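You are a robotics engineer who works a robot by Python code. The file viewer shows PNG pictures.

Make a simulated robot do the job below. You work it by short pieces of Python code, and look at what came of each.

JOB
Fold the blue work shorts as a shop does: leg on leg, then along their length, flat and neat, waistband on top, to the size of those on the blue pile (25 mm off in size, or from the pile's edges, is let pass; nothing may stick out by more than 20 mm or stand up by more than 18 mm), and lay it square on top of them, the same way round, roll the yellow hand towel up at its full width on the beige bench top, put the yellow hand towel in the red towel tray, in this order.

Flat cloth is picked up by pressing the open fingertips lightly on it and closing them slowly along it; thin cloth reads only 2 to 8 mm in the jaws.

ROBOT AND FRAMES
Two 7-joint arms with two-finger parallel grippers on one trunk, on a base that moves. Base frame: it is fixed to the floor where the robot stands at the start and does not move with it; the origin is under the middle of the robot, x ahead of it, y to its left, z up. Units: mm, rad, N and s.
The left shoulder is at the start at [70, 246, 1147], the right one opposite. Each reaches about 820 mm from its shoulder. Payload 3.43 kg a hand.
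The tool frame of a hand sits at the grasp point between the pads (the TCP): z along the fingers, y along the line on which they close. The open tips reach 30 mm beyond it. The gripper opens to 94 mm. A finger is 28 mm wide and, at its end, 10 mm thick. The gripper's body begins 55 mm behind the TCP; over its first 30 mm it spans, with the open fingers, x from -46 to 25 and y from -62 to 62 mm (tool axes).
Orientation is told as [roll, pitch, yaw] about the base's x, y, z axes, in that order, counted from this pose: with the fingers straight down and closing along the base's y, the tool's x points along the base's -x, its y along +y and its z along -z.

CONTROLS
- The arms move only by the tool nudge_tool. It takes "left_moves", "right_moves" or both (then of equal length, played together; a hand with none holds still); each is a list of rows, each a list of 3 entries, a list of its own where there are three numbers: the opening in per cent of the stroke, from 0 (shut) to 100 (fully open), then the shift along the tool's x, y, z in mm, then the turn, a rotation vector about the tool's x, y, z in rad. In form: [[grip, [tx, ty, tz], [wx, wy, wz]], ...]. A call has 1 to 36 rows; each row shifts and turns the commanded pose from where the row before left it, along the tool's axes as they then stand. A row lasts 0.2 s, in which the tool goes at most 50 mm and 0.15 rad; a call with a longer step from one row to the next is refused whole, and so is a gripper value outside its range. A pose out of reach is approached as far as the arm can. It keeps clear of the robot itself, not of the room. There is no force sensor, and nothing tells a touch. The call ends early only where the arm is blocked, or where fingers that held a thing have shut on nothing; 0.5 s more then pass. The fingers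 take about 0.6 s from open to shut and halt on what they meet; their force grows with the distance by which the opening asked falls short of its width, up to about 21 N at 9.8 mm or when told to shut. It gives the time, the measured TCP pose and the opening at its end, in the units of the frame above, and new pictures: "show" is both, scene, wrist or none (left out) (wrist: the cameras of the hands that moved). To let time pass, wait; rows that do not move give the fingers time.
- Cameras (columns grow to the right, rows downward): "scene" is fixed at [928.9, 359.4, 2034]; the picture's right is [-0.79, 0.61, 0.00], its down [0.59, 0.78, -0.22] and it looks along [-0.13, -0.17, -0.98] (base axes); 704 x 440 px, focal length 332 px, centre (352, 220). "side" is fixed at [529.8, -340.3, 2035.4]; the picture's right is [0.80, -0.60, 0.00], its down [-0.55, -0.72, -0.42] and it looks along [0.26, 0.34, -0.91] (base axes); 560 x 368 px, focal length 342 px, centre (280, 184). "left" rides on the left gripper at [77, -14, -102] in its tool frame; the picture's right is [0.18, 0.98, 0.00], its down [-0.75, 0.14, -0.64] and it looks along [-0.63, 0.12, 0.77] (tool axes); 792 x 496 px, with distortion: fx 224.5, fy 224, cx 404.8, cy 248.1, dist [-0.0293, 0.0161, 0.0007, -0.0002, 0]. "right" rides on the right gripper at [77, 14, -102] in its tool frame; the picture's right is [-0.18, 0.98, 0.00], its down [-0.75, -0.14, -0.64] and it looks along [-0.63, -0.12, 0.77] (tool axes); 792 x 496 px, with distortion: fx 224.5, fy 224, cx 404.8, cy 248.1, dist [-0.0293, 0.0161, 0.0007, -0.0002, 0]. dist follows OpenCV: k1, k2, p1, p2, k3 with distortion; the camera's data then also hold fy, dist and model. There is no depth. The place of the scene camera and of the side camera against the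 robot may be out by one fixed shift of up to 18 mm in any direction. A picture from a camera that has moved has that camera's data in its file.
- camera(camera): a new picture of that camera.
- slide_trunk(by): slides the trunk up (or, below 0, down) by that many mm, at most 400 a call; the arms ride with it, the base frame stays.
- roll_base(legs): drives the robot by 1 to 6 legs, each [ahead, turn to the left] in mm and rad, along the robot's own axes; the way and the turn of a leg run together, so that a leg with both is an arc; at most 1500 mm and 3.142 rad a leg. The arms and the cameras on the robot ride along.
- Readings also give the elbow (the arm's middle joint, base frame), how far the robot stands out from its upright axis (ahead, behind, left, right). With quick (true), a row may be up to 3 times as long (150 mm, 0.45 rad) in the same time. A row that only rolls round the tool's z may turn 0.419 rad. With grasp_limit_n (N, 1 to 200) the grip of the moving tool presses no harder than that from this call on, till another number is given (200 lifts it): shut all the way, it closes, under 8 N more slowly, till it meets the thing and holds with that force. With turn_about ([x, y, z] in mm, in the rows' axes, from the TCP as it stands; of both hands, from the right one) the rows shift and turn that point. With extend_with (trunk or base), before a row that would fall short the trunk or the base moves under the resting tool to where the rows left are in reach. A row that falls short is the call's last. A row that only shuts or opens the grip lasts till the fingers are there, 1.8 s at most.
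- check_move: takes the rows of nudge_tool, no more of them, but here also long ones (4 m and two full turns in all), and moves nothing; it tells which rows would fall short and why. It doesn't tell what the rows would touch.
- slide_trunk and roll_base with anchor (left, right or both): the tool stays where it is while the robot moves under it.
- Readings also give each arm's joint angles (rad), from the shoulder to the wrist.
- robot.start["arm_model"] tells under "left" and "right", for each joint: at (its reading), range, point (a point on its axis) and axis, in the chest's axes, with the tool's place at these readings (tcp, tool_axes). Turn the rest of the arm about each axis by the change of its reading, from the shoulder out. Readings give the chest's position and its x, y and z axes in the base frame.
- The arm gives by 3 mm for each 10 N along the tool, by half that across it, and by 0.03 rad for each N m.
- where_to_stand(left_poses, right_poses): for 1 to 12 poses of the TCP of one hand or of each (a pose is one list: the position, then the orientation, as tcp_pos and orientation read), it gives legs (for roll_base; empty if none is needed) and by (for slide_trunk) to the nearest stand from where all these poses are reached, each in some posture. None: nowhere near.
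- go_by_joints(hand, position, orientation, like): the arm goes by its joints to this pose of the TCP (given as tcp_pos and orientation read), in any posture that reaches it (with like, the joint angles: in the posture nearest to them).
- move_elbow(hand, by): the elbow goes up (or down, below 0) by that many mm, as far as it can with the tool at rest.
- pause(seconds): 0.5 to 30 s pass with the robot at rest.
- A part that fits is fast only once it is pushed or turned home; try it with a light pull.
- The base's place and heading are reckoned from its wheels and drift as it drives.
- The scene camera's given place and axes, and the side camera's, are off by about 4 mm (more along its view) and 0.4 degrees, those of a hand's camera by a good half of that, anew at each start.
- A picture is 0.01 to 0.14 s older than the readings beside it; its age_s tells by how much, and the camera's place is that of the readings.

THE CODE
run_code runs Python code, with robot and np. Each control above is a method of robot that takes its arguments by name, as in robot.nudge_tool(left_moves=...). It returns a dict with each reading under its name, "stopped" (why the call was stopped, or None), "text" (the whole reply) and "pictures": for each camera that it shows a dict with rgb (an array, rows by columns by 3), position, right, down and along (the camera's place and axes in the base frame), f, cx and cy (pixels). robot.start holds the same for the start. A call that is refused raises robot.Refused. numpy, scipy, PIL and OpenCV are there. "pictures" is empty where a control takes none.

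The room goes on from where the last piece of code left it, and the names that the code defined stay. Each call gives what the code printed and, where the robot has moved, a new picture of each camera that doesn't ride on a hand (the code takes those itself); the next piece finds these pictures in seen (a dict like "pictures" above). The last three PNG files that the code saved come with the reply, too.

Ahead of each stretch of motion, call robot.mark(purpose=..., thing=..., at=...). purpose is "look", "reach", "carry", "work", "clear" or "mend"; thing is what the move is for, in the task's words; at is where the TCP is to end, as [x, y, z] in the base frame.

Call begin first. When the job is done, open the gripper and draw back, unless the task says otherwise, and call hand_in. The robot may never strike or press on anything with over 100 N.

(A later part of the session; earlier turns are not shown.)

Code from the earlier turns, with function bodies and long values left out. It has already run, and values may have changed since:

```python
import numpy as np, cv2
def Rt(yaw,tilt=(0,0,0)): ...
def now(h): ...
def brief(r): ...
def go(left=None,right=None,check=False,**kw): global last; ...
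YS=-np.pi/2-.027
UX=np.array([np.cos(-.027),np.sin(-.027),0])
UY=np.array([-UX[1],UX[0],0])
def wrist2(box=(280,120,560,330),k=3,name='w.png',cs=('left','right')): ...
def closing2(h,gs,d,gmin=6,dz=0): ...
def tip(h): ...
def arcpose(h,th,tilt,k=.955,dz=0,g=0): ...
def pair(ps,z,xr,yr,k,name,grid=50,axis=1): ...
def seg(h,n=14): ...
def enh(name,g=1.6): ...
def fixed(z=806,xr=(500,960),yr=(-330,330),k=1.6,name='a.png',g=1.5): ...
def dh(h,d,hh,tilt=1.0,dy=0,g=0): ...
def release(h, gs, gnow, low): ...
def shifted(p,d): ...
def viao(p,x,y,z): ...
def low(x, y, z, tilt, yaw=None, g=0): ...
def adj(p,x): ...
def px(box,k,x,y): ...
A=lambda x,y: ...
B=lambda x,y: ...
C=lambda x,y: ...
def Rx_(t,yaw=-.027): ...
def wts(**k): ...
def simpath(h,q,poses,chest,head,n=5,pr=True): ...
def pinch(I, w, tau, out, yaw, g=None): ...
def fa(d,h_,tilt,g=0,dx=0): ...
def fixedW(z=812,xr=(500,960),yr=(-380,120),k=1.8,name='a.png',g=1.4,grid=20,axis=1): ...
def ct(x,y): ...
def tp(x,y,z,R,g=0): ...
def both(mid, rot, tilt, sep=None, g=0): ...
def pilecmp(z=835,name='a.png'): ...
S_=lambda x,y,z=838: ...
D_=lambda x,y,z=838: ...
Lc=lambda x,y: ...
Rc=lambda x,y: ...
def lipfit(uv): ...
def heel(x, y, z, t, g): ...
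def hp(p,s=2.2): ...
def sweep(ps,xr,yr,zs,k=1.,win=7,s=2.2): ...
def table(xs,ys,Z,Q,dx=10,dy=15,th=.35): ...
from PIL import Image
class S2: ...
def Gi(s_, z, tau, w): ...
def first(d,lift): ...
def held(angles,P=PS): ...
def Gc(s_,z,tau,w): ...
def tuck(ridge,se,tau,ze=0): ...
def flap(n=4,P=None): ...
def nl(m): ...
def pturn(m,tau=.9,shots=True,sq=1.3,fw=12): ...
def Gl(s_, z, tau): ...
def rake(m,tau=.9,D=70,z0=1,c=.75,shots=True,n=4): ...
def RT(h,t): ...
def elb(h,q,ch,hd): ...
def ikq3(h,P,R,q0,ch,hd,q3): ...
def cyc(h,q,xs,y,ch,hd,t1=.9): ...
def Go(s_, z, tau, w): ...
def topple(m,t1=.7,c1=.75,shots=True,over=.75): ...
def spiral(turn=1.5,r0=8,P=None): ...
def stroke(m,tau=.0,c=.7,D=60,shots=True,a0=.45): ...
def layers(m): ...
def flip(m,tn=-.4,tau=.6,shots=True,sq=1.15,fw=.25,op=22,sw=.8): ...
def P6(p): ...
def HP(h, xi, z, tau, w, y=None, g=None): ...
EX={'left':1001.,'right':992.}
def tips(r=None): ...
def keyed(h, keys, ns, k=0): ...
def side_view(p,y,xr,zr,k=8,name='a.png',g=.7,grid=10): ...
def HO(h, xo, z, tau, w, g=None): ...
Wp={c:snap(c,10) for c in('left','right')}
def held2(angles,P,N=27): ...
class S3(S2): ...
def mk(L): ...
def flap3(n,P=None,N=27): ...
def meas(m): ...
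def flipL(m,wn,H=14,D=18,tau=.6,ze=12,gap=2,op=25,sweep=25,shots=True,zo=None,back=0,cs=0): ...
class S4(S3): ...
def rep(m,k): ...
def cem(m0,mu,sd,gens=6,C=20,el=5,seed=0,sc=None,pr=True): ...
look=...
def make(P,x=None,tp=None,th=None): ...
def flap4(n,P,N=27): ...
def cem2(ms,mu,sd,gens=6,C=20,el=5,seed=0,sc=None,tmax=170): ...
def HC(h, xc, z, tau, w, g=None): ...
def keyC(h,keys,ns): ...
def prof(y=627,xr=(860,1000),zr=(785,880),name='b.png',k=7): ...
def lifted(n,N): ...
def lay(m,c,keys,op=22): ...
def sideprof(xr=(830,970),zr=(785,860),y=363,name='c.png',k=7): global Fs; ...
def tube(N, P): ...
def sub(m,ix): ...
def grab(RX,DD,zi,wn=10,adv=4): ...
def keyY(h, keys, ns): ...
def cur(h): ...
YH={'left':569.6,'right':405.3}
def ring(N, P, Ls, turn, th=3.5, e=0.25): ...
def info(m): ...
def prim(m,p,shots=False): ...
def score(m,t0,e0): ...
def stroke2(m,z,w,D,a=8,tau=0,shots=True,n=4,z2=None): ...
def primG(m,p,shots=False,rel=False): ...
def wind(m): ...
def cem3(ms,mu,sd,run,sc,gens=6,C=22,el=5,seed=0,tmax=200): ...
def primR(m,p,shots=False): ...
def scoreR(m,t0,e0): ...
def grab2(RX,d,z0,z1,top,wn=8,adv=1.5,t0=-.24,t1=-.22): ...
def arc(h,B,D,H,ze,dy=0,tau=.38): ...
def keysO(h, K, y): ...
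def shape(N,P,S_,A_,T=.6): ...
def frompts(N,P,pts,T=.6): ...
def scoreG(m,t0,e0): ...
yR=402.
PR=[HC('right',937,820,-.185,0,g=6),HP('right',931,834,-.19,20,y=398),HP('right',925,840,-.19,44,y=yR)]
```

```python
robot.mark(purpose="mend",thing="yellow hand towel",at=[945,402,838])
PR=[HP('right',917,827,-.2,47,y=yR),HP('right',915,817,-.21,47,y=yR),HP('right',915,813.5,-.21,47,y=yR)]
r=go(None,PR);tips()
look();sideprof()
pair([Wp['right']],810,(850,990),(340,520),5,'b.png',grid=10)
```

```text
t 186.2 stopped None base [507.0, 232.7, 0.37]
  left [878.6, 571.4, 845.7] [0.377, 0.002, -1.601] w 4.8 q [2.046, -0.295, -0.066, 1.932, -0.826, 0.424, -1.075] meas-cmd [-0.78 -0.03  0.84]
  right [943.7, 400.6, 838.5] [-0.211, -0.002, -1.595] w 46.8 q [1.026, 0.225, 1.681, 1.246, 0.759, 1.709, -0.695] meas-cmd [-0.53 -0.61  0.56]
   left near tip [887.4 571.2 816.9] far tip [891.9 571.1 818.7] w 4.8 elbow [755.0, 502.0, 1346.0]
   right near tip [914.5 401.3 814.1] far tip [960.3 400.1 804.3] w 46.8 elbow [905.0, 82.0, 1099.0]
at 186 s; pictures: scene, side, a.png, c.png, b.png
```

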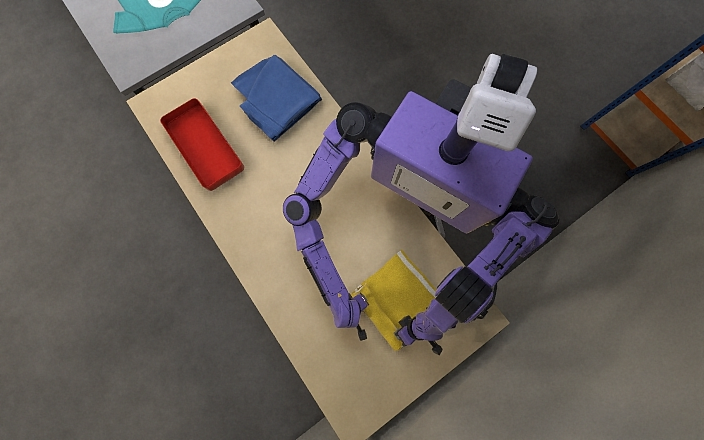

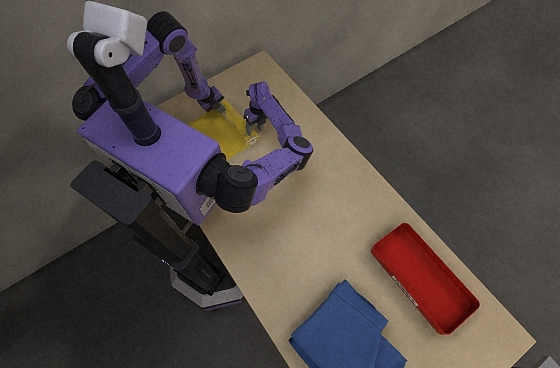

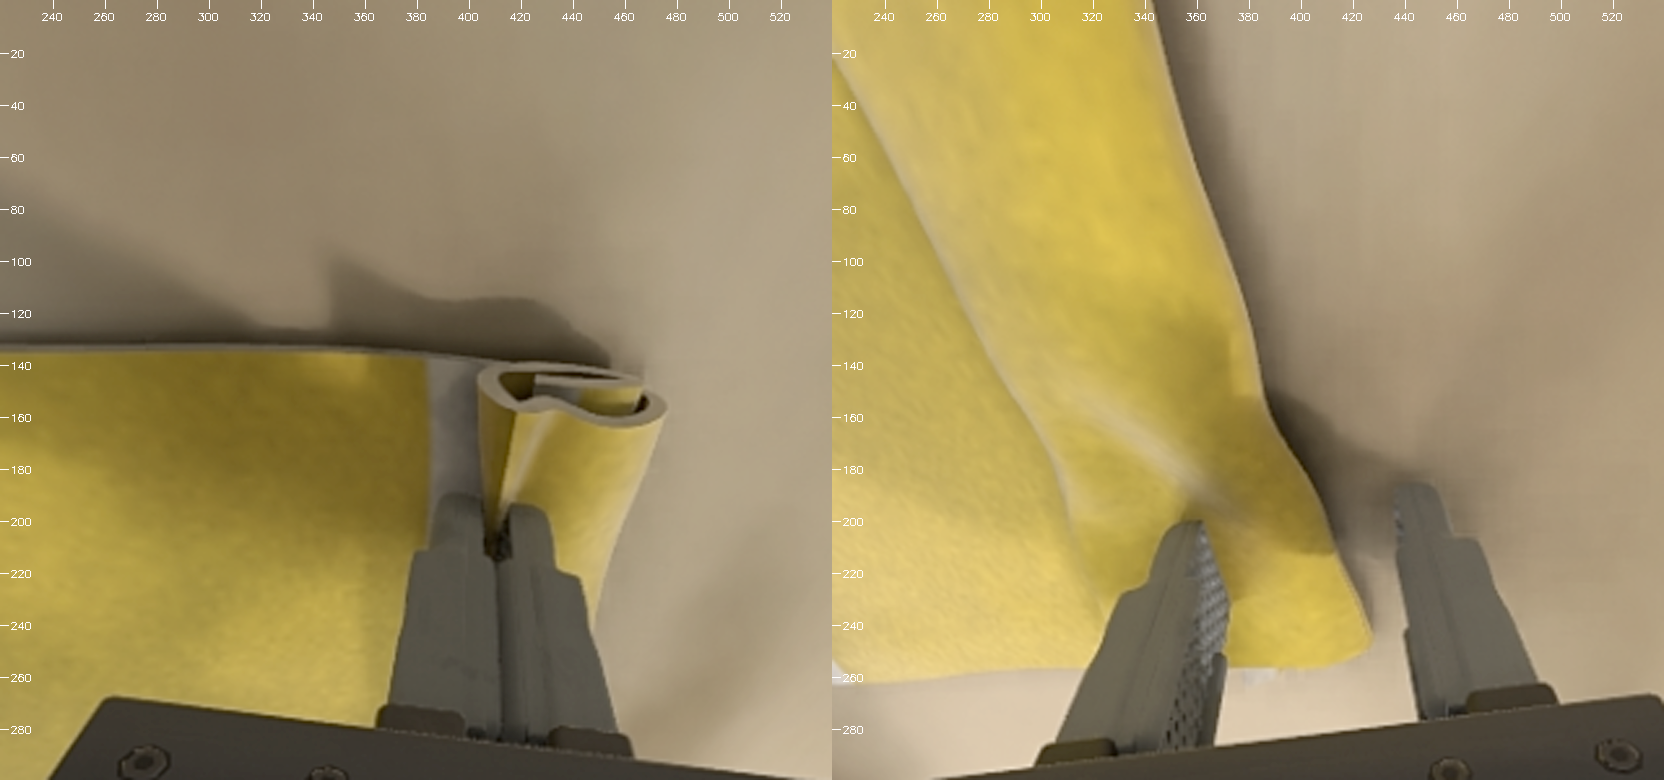

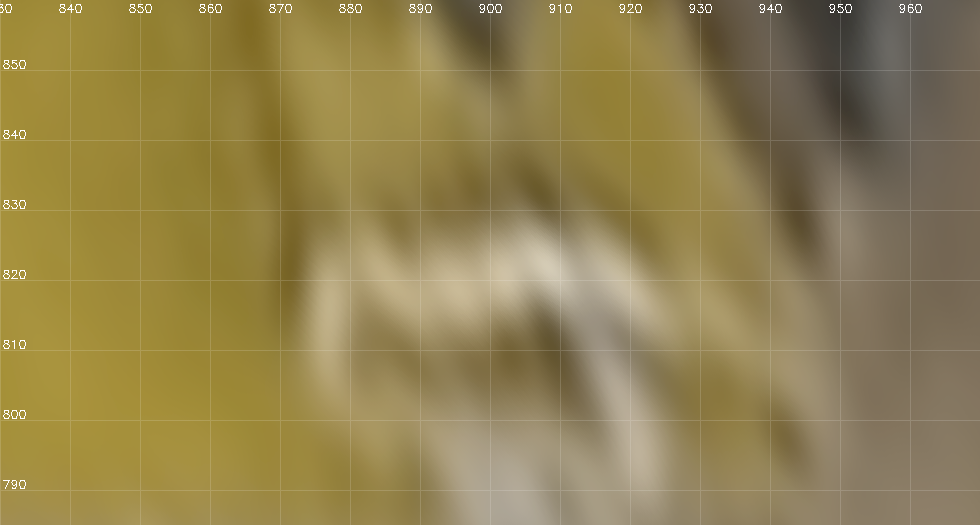

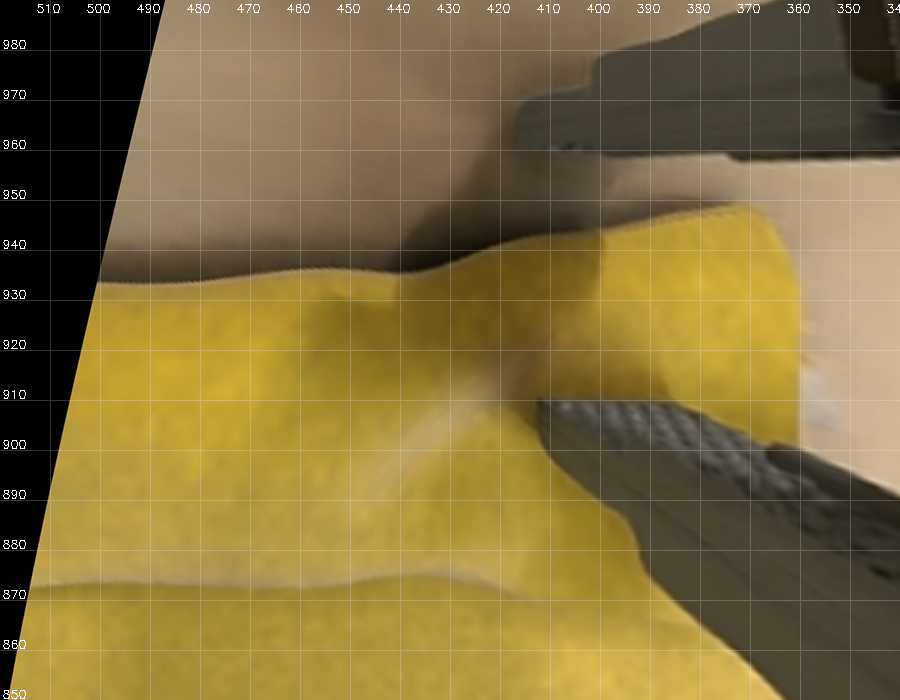

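```python
robot.mark(purpose="mend",thing="yellow hand towel",at=[940,402,838])
K=[(915.5,812,-.21,37),(918,811,-.22,28),(922.5,810,-.22,20),(927,809.3,-.22,13.5),(930.5,809,-.22,8)]
PR=[HP('right',*k,y=yR) for k in K]+[tp(934.5,yR,808.2,Rt(YS,.22*UY),0),tp(934.5,yR,808.4,Rt(YS,.2*UY),0)]
r=go(None,PR);tips()
look();sideprof()
pair([Wp['right']],812,(850,990),(340,520),5,'b.png',grid=10)
```

```text
t 189.2 stopped None base [507.0, 232.7, 0.37]
  left [878.4, 571.3, 845.9] [0.377, 0.002, -1.601] w 4.8 q [2.046, -0.295, -0.066, 1.932, -0.826, 0.424, -1.077] meas-cmd [-0.98 -0.13  1.04]
  right [939.8, 401.6, 840.1] [-0.199, 0.003, -1.595] w 4.8 q [1.026, 0.23, 1.676, 1.271, 0.752, 1.702, -0.672] meas-cmd [-0.66 -0.24  2.3 ]
   left near tip [887.2 571.1 817.1] far tip [891.7 571.  818.9] w 4.8 elbow [755.0, 502.0, 1346.0]
   right near tip [931.5 401.9 811.2] far tip [936.2 401.8 810.2] w 4.8 elbow [905.0, 81.0, 1099.0]
at 189 s; pictures: scene, side, a.png, c.png, b.png
```

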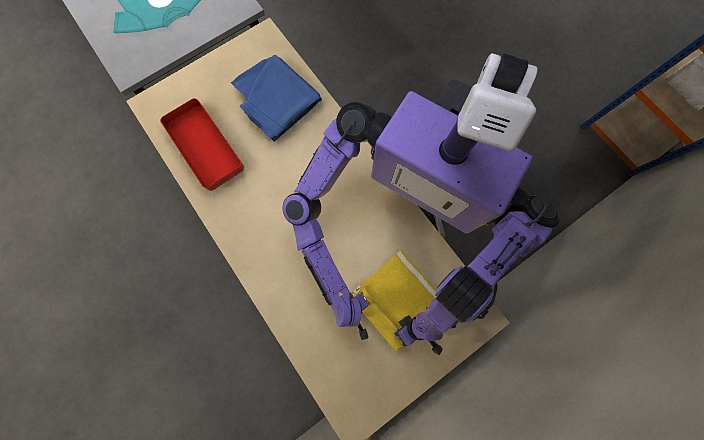

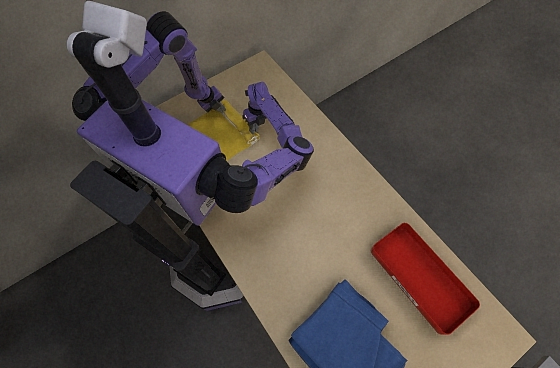

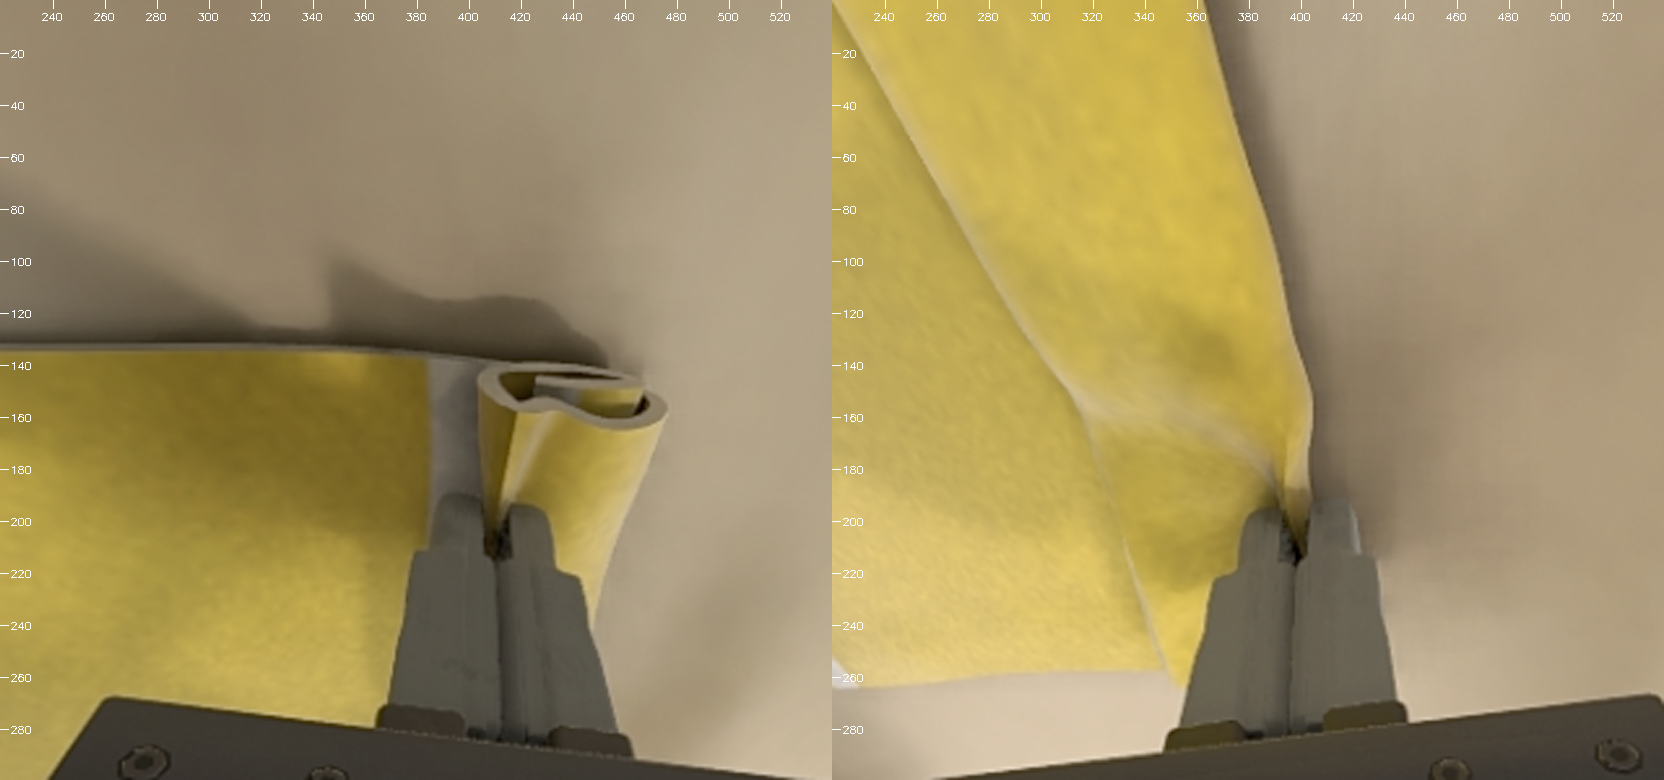

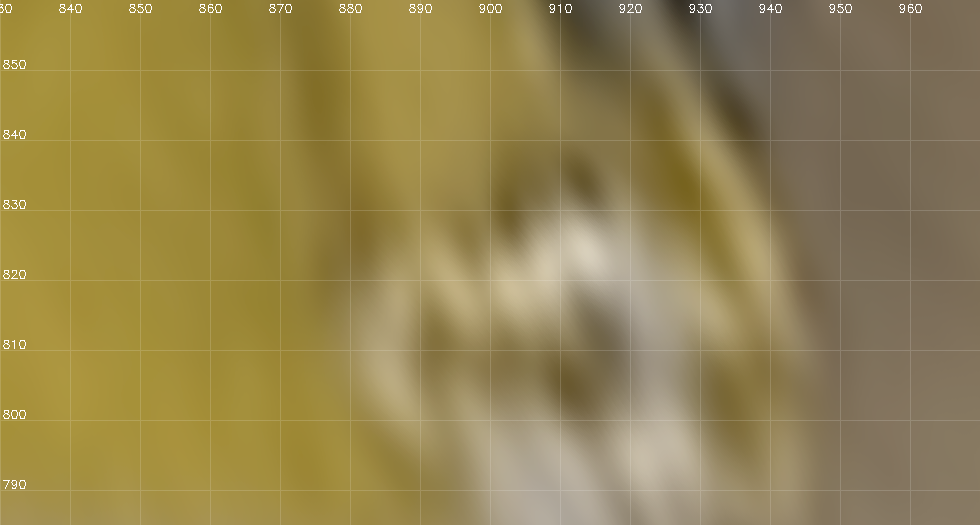

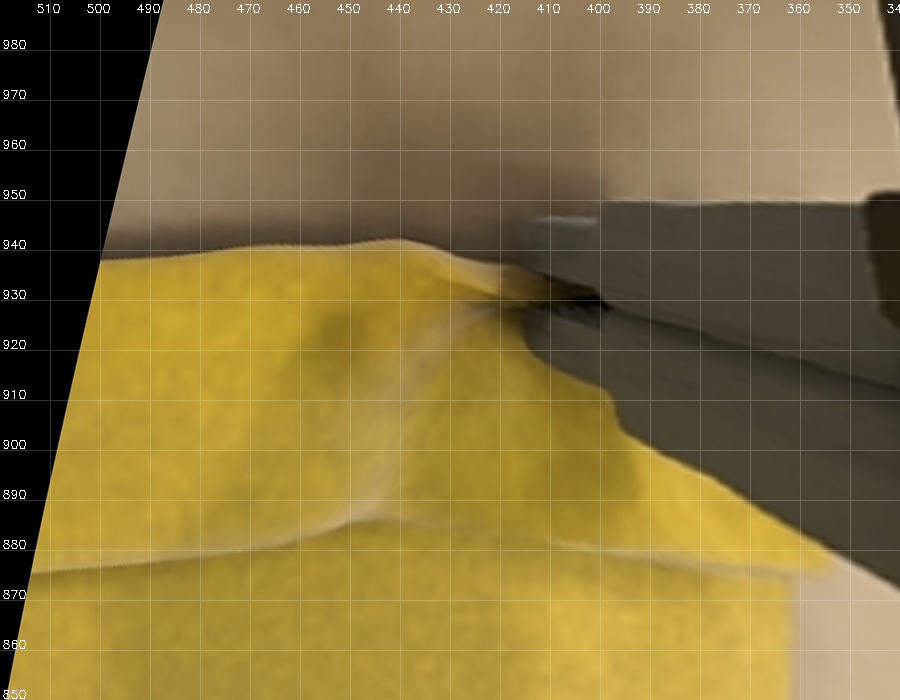

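```python
PL=keysO('left',[(889,819.5,.28,12),(885,820.5,.16,21),(880,822,.05,29),(877,826,0,34),(880,838,-.04,36),(897,848,-.1,37),(918,850,-.16,37)],571.)
robot.mark(purpose="reach",thing="yellow hand towel",at=[float(v) for v in PL[-1][0].round()])
go(PL,None,check=True)
r=go(PL,None);tips()
look();prof(616,(850,990))
pair([Wp['left'],Wp['right']],815,(850,990),(340,650),3,'c.png',grid=10,axis=0)
```

```text
left_moves 7 max step 23.1 0.12
every row is in reach
t 191.1 stopped None base [507.0, 232.7, 0.37]
  left [903.7, 569.8, 882.9] [-0.162, -0.004, -1.599] w 36.7 q [1.953, 0.178, 0.412, 1.529, -0.503, -0.916, -1.07] meas-cmd [-0.81 -0.58  0.34]
  right [940.2, 401.6, 839.8] [-0.199, 0.003, -1.595] w 4.8 q [1.009, 0.227, 1.698, 1.269, 0.724, 1.719, -0.682] meas-cmd [-0.26 -0.24  2.  ]
   left near tip [880.8 570.3 856.3] far tip [917.  569.3 850.3] w 36.7 elbow [726.0, 622.0, 1329.0]
   right near tip [931.9 401.9 810.9] far tip [936.6 401.8 809.9] w 4.8 elbow [903.0, 80.0, 1096.0]
at 191 s; pictures: scene, side, a.png, b.png, c.png
```

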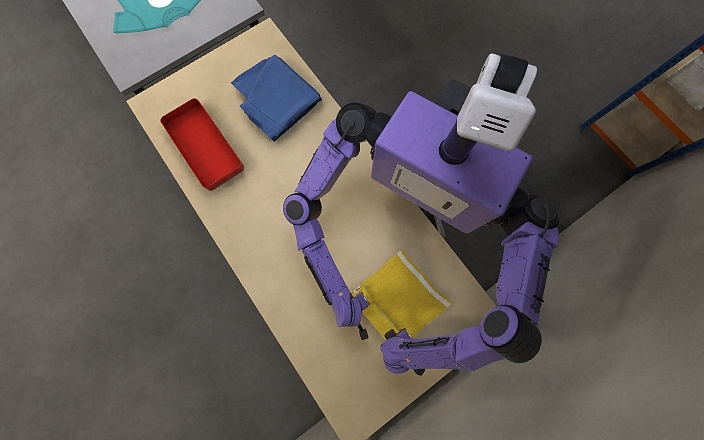

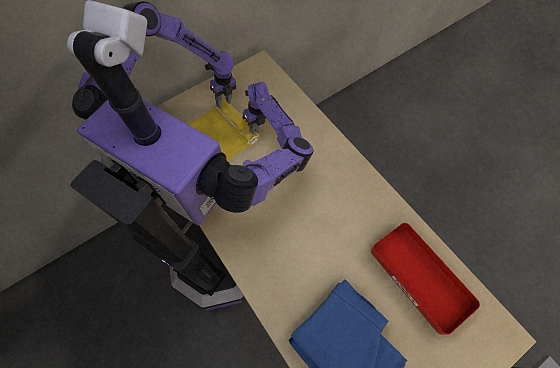

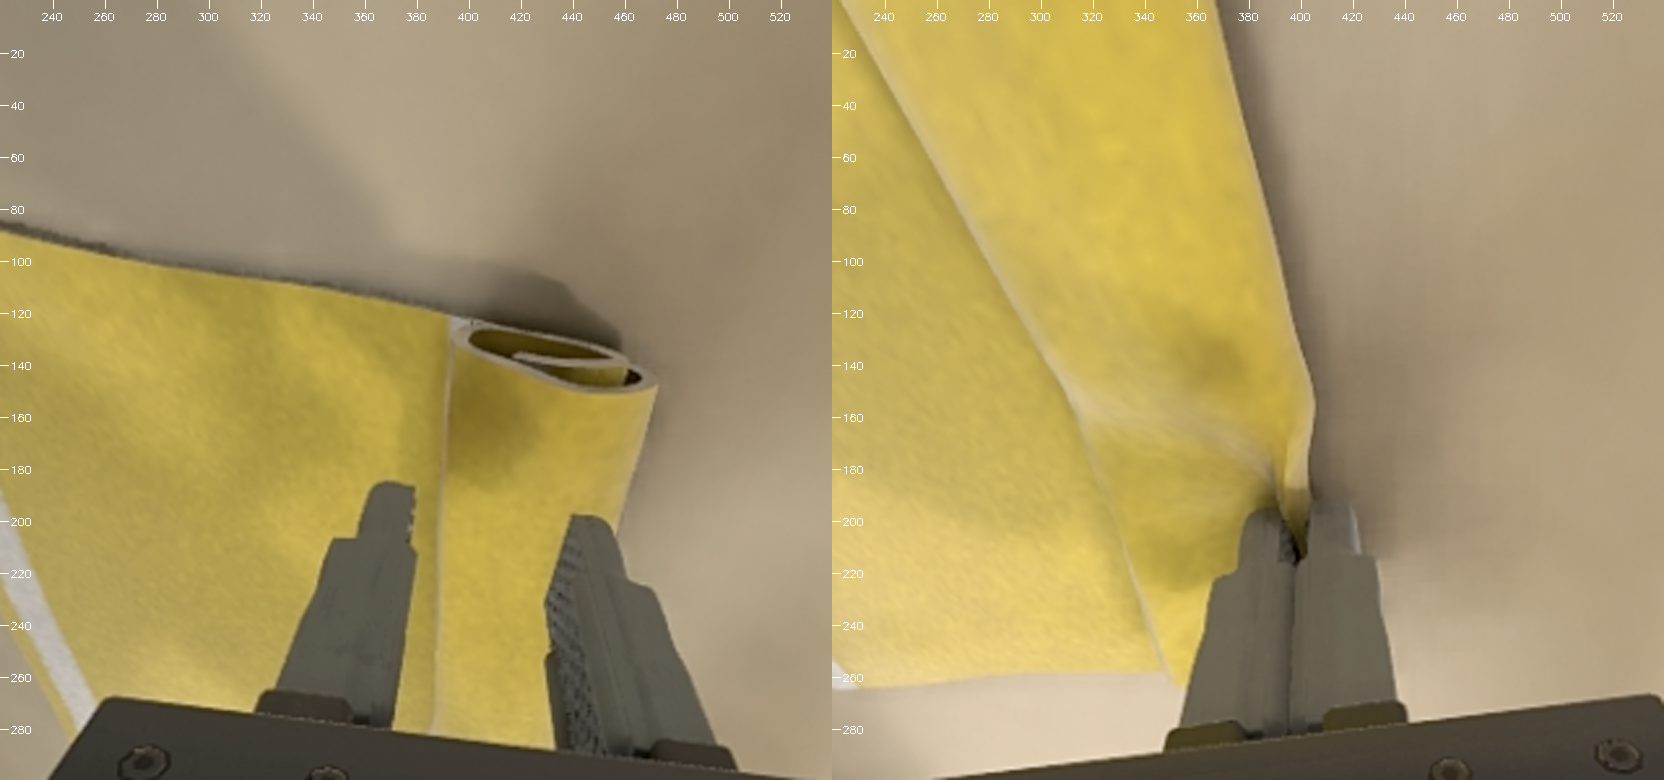

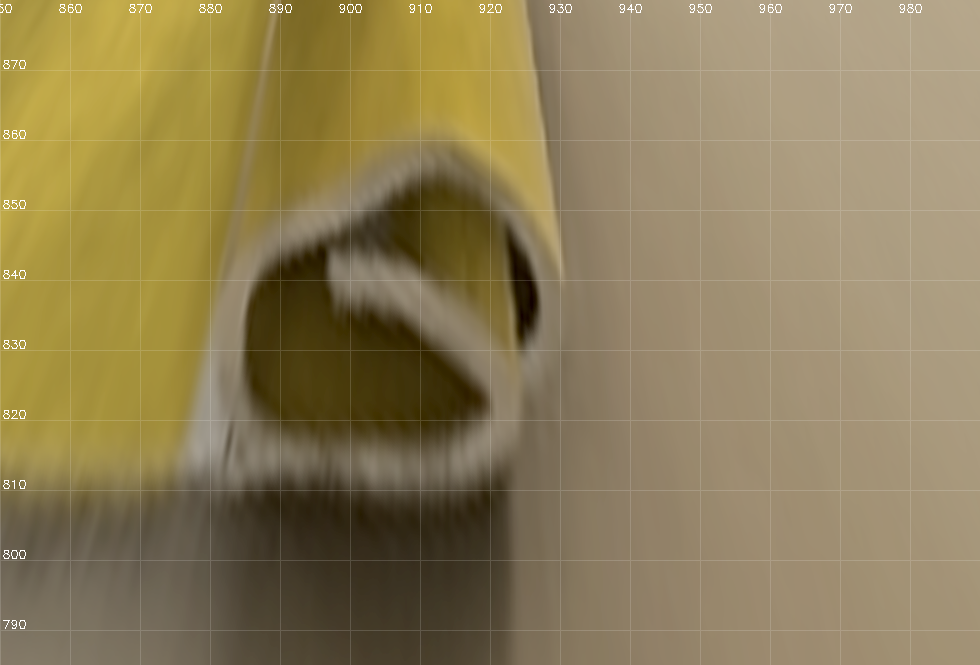

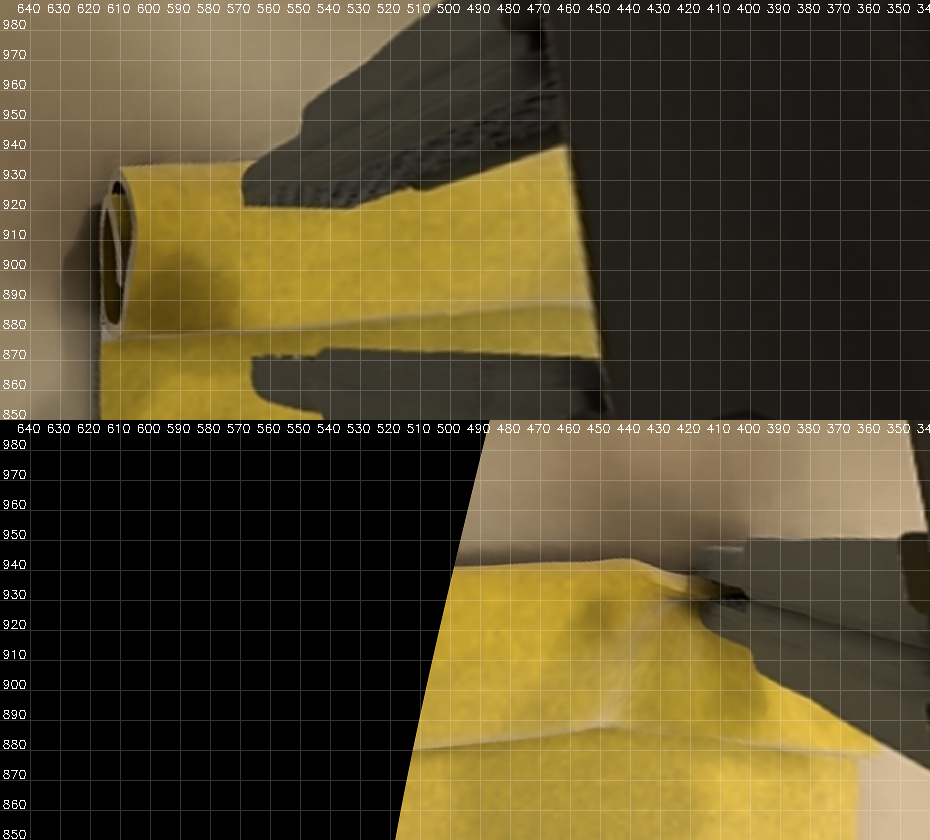

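```python
yL=570.
K=[(899,847,-.19,39),(910,836,-.22,41),(911,823,-.23,41),(911,815.5,-.23,40),(912,814,-.23,32),(915.5,812.5,-.22,24),(920.5,811.3,-.22,16.5),(925,810.6,-.22,10)]
PL=[HP('left',*k,y=yL) for k in K]+[tp(930,yL,809.8,Rt(YS,.22*UY),0),tp(930,yL,810,Rt(YS,.2*UY),0)]
robot.mark(purpose="reach",thing="yellow hand towel",at=[float(v) for v in PL[-1][0].round()])
go(PL,None,check=True)
r=go(PL,None);tips()
look();prof(612,(850,990))
pair([Wp['left'],Wp['right']],815,(850,990),(340,650),3,'c.png',grid=10,axis=0)
```

```text
left_moves 10 max step 21.7 0.03
every row is in reach
t 194.0 stopped None base [507.0, 232.7, 0.37]
  left [934.2, 569.1, 842.1] [-0.201, 0.0, -1.595] w 8.4 q [1.752, 0.103, 0.443, 1.234, -0.424, -1.035, -1.11] meas-cmd [-1.76 -0.74  2.7 ]
  right [939.8, 401.5, 840.2] [-0.197, 0.003, -1.597] w 4.8 q [1.009, 0.227, 1.698, 1.269, 0.723, 1.717, -0.682] meas-cmd [-0.66 -0.34  2.4 ]
   left near tip [924.1 569.3 813.5] far tip [932.3 569.1 811.9] w 8.4 elbow [746.0, 605.0, 1272.0]
   right near tip [931.6 401.8 811.3] far tip [936.3 401.7 810.3] w 4.8 elbow [903.0, 81.0, 1096.0]
at 194 s; pictures: scene, side, a.png, b.png, c.png
```

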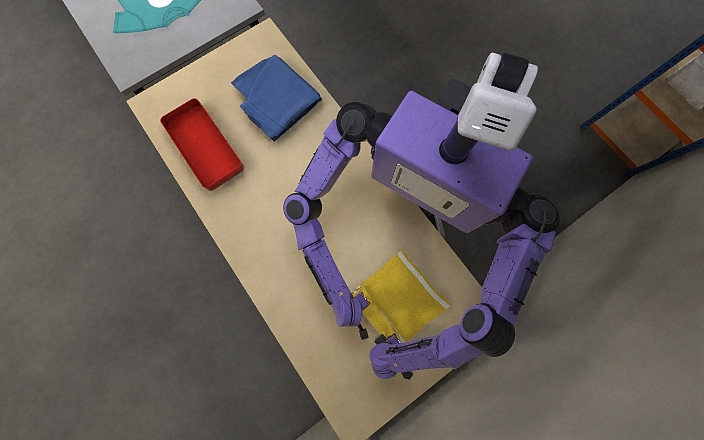

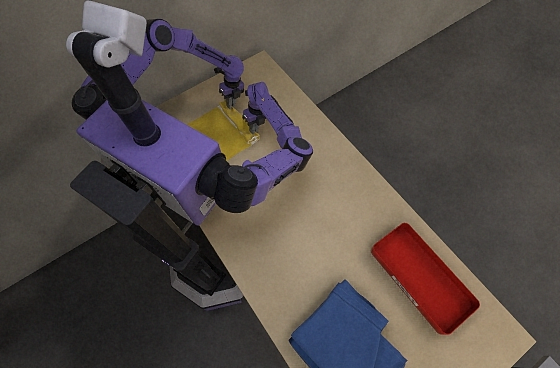

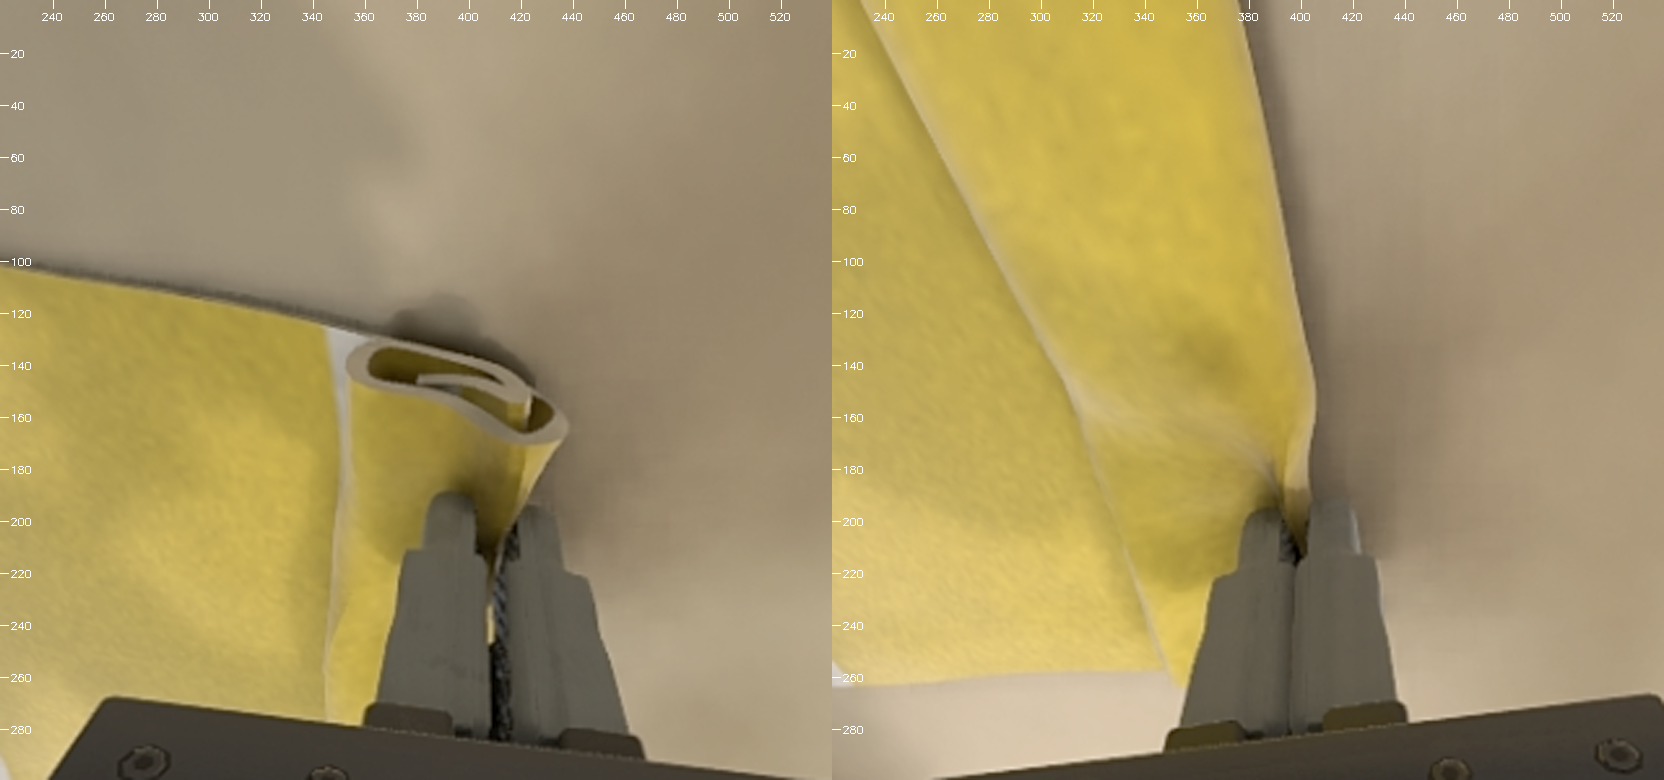

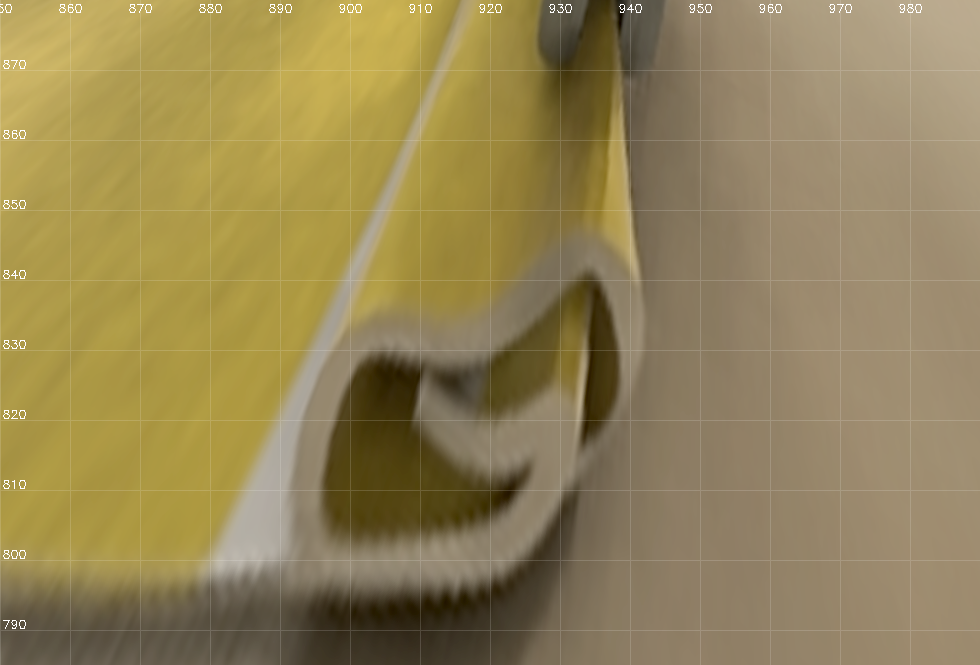

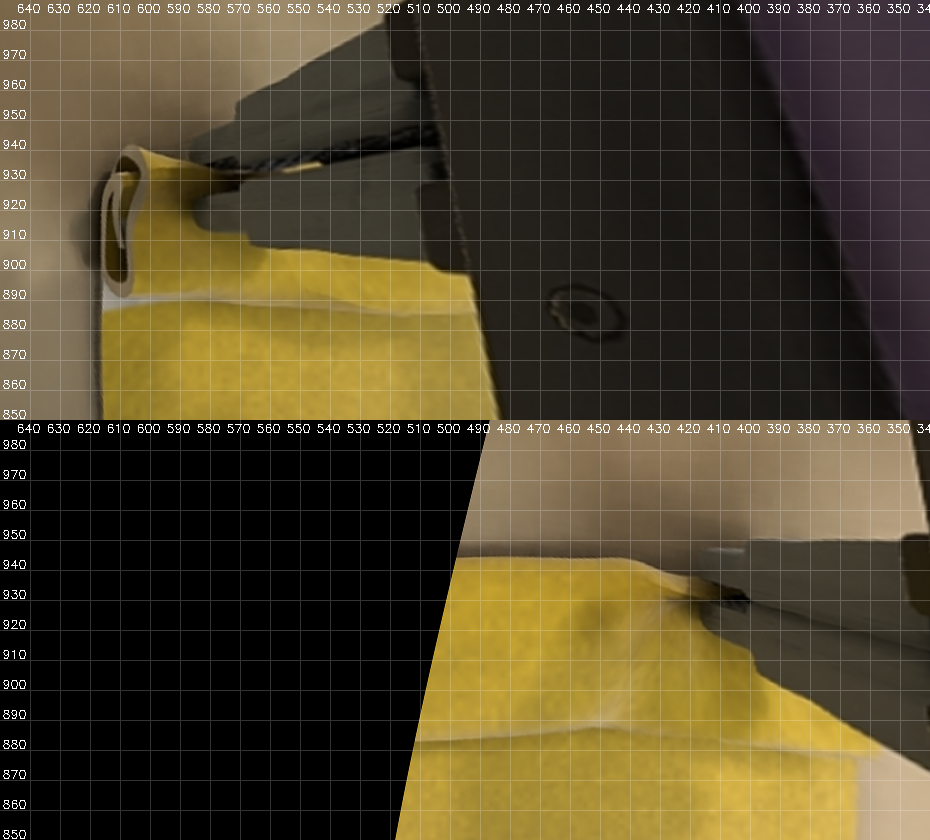

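```python
PL=arc('left',44,85,43,820,dy=2,tau=.36);PR=arc('right',44,92,47,821,dy=2,tau=.36)
robot.mark(purpose="work",thing="yellow hand towel",at=[float(v) for v in PL[-1][0].round()])
go(PL,PR,check=True)
r=go(PL,PR);tips()
look();sideprof()
pair([Wp['left'],Wp['right']],815,(830,970),(340,650),3,'b.png',grid=10,axis=0)
```

```text
left_moves 8 max step 25.3 0.11
right_moves 8 max step 27.2 0.11
every row is in reach
t 196.1 stopped None base [507.0, 232.7, 0.37]
  left [877.3, 572.4, 848.4] [0.361, -0.002, -1.602] w 5.8 q [2.056, -0.241, -0.037, 1.932, -0.806, 0.374, -1.119] meas-cmd [-1.14  0.11  0.32]
  right [876.0, 403.8, 849.4] [0.356, -0.002, -1.595] w 4.6 q [1.093, 0.187, 1.388, 1.672, 0.157, 1.841, -0.136] meas-cmd [ 0.06 -0.49  0.32]
   left near tip [885.2 572.1 819.3] far tip [890.6 571.9 821.4] w 5.8 elbow [752.0, 516.0, 1351.9]
   right near tip [884.3 403.5 820.5] far tip [888.6 403.4 822.1] w 4.6 elbow [906.0, 94.0, 1108.0]
at 196 s; pictures: scene, side, a.png, c.png, b.png
```

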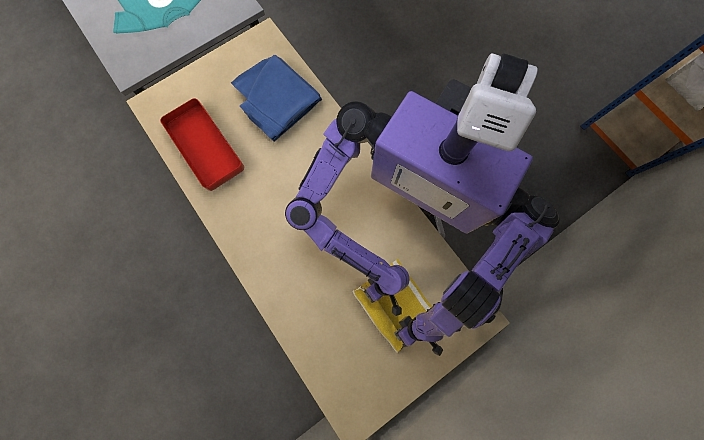

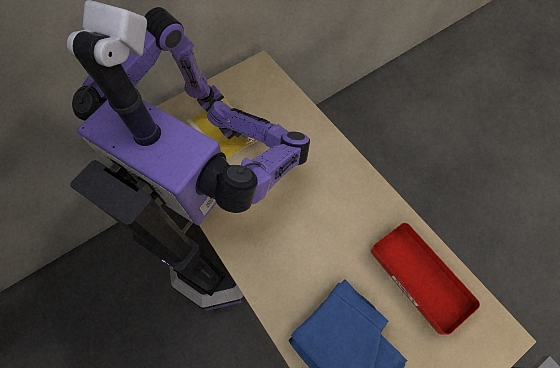

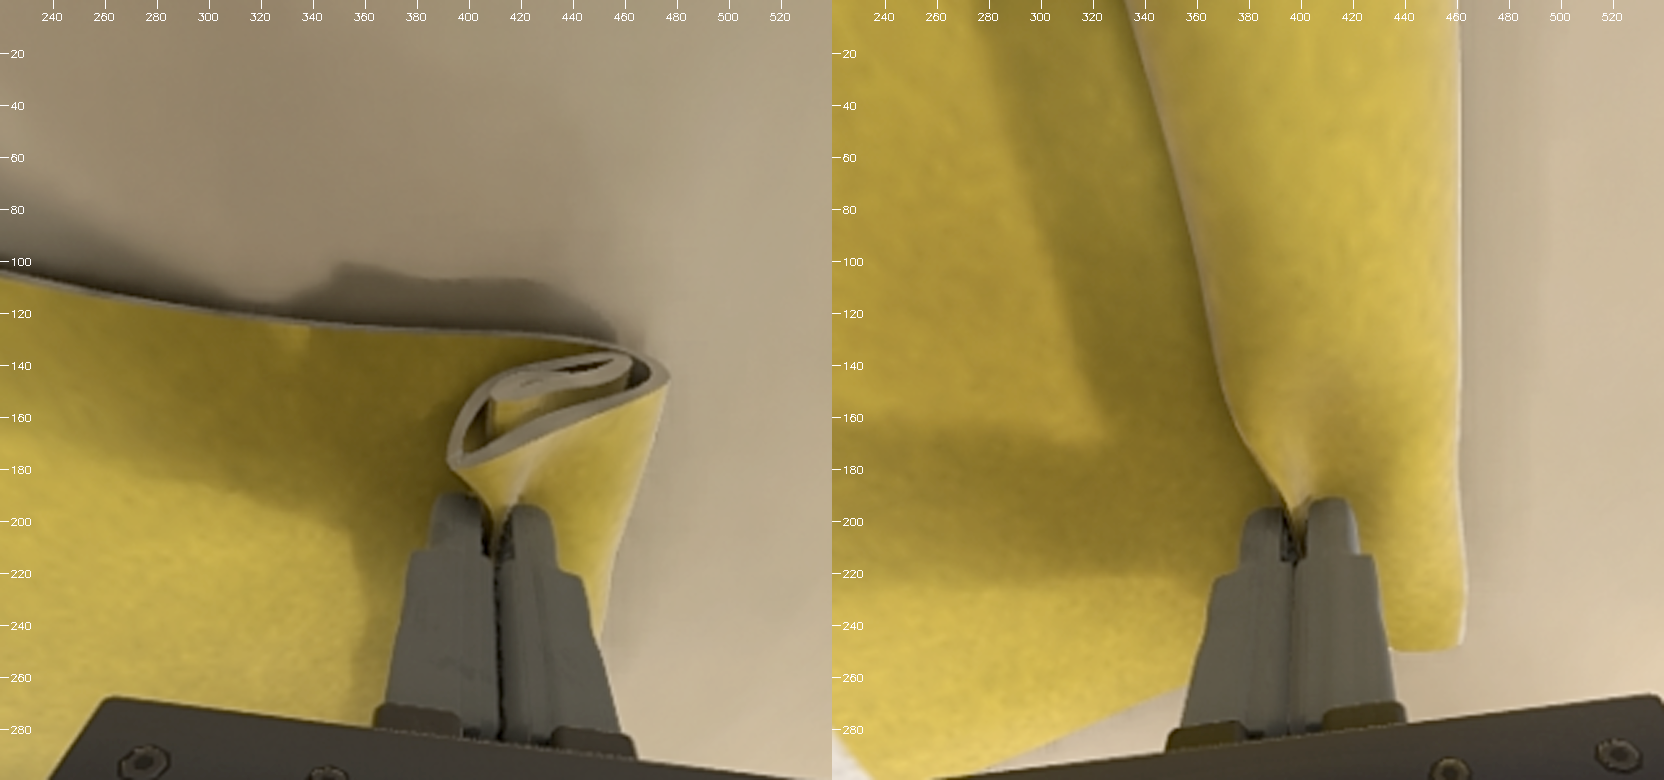

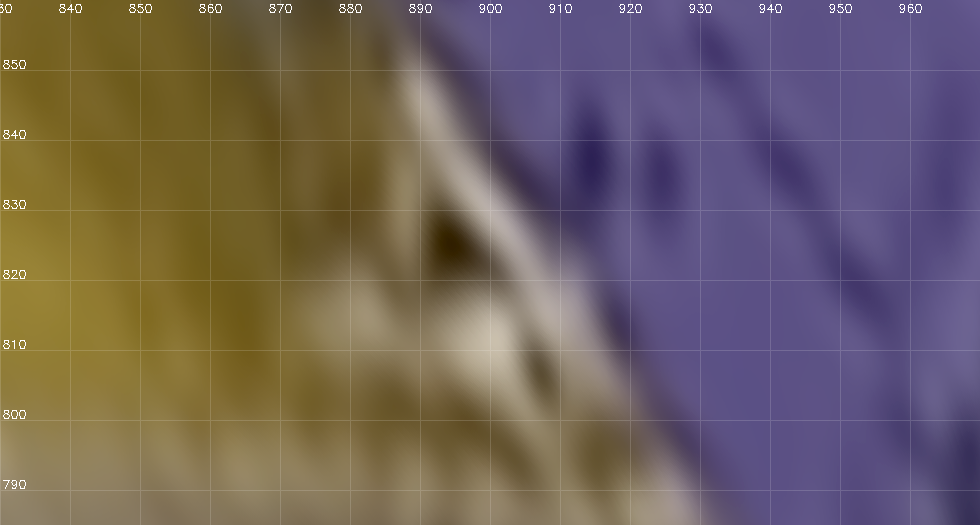

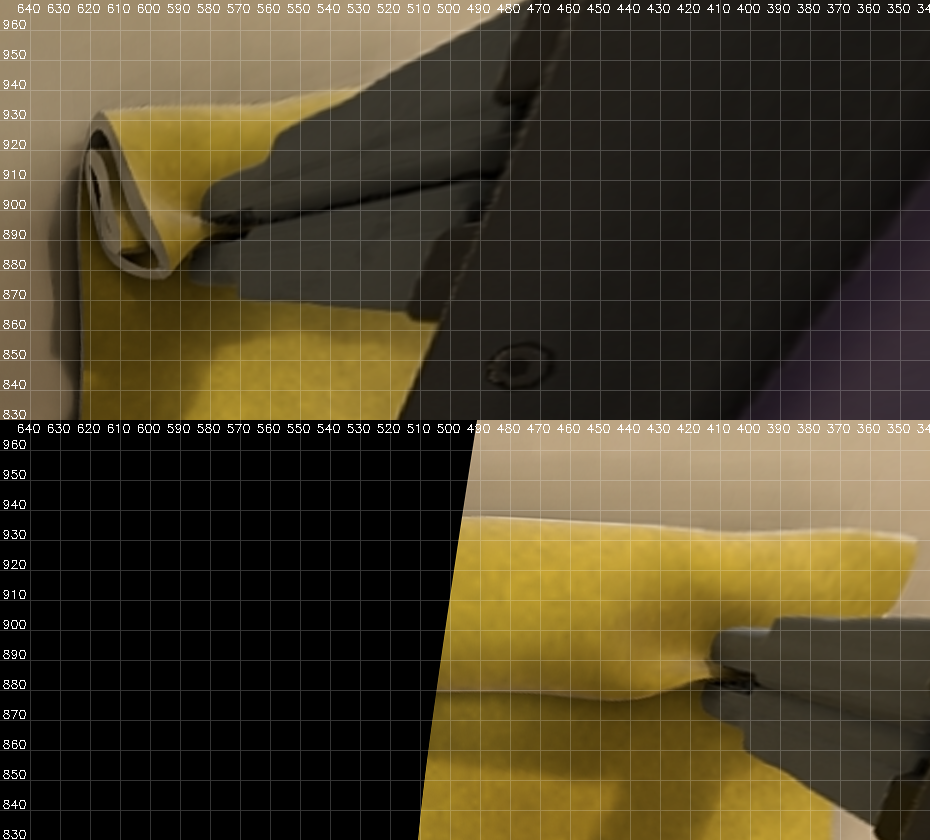

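```python
pair([Wp['left'],Wp['right']],803,(640,980),(320,680),2.2,'a.png',grid=20,axis=1)
prof(614,(850,990),(785,890))
Image.fromarray(np.hstack([Wp['left']['rgb'],Wp['right']['rgb']])).save('c.png')
```

```text
at 196 s; pictures: a.png, b.png, c.png
```

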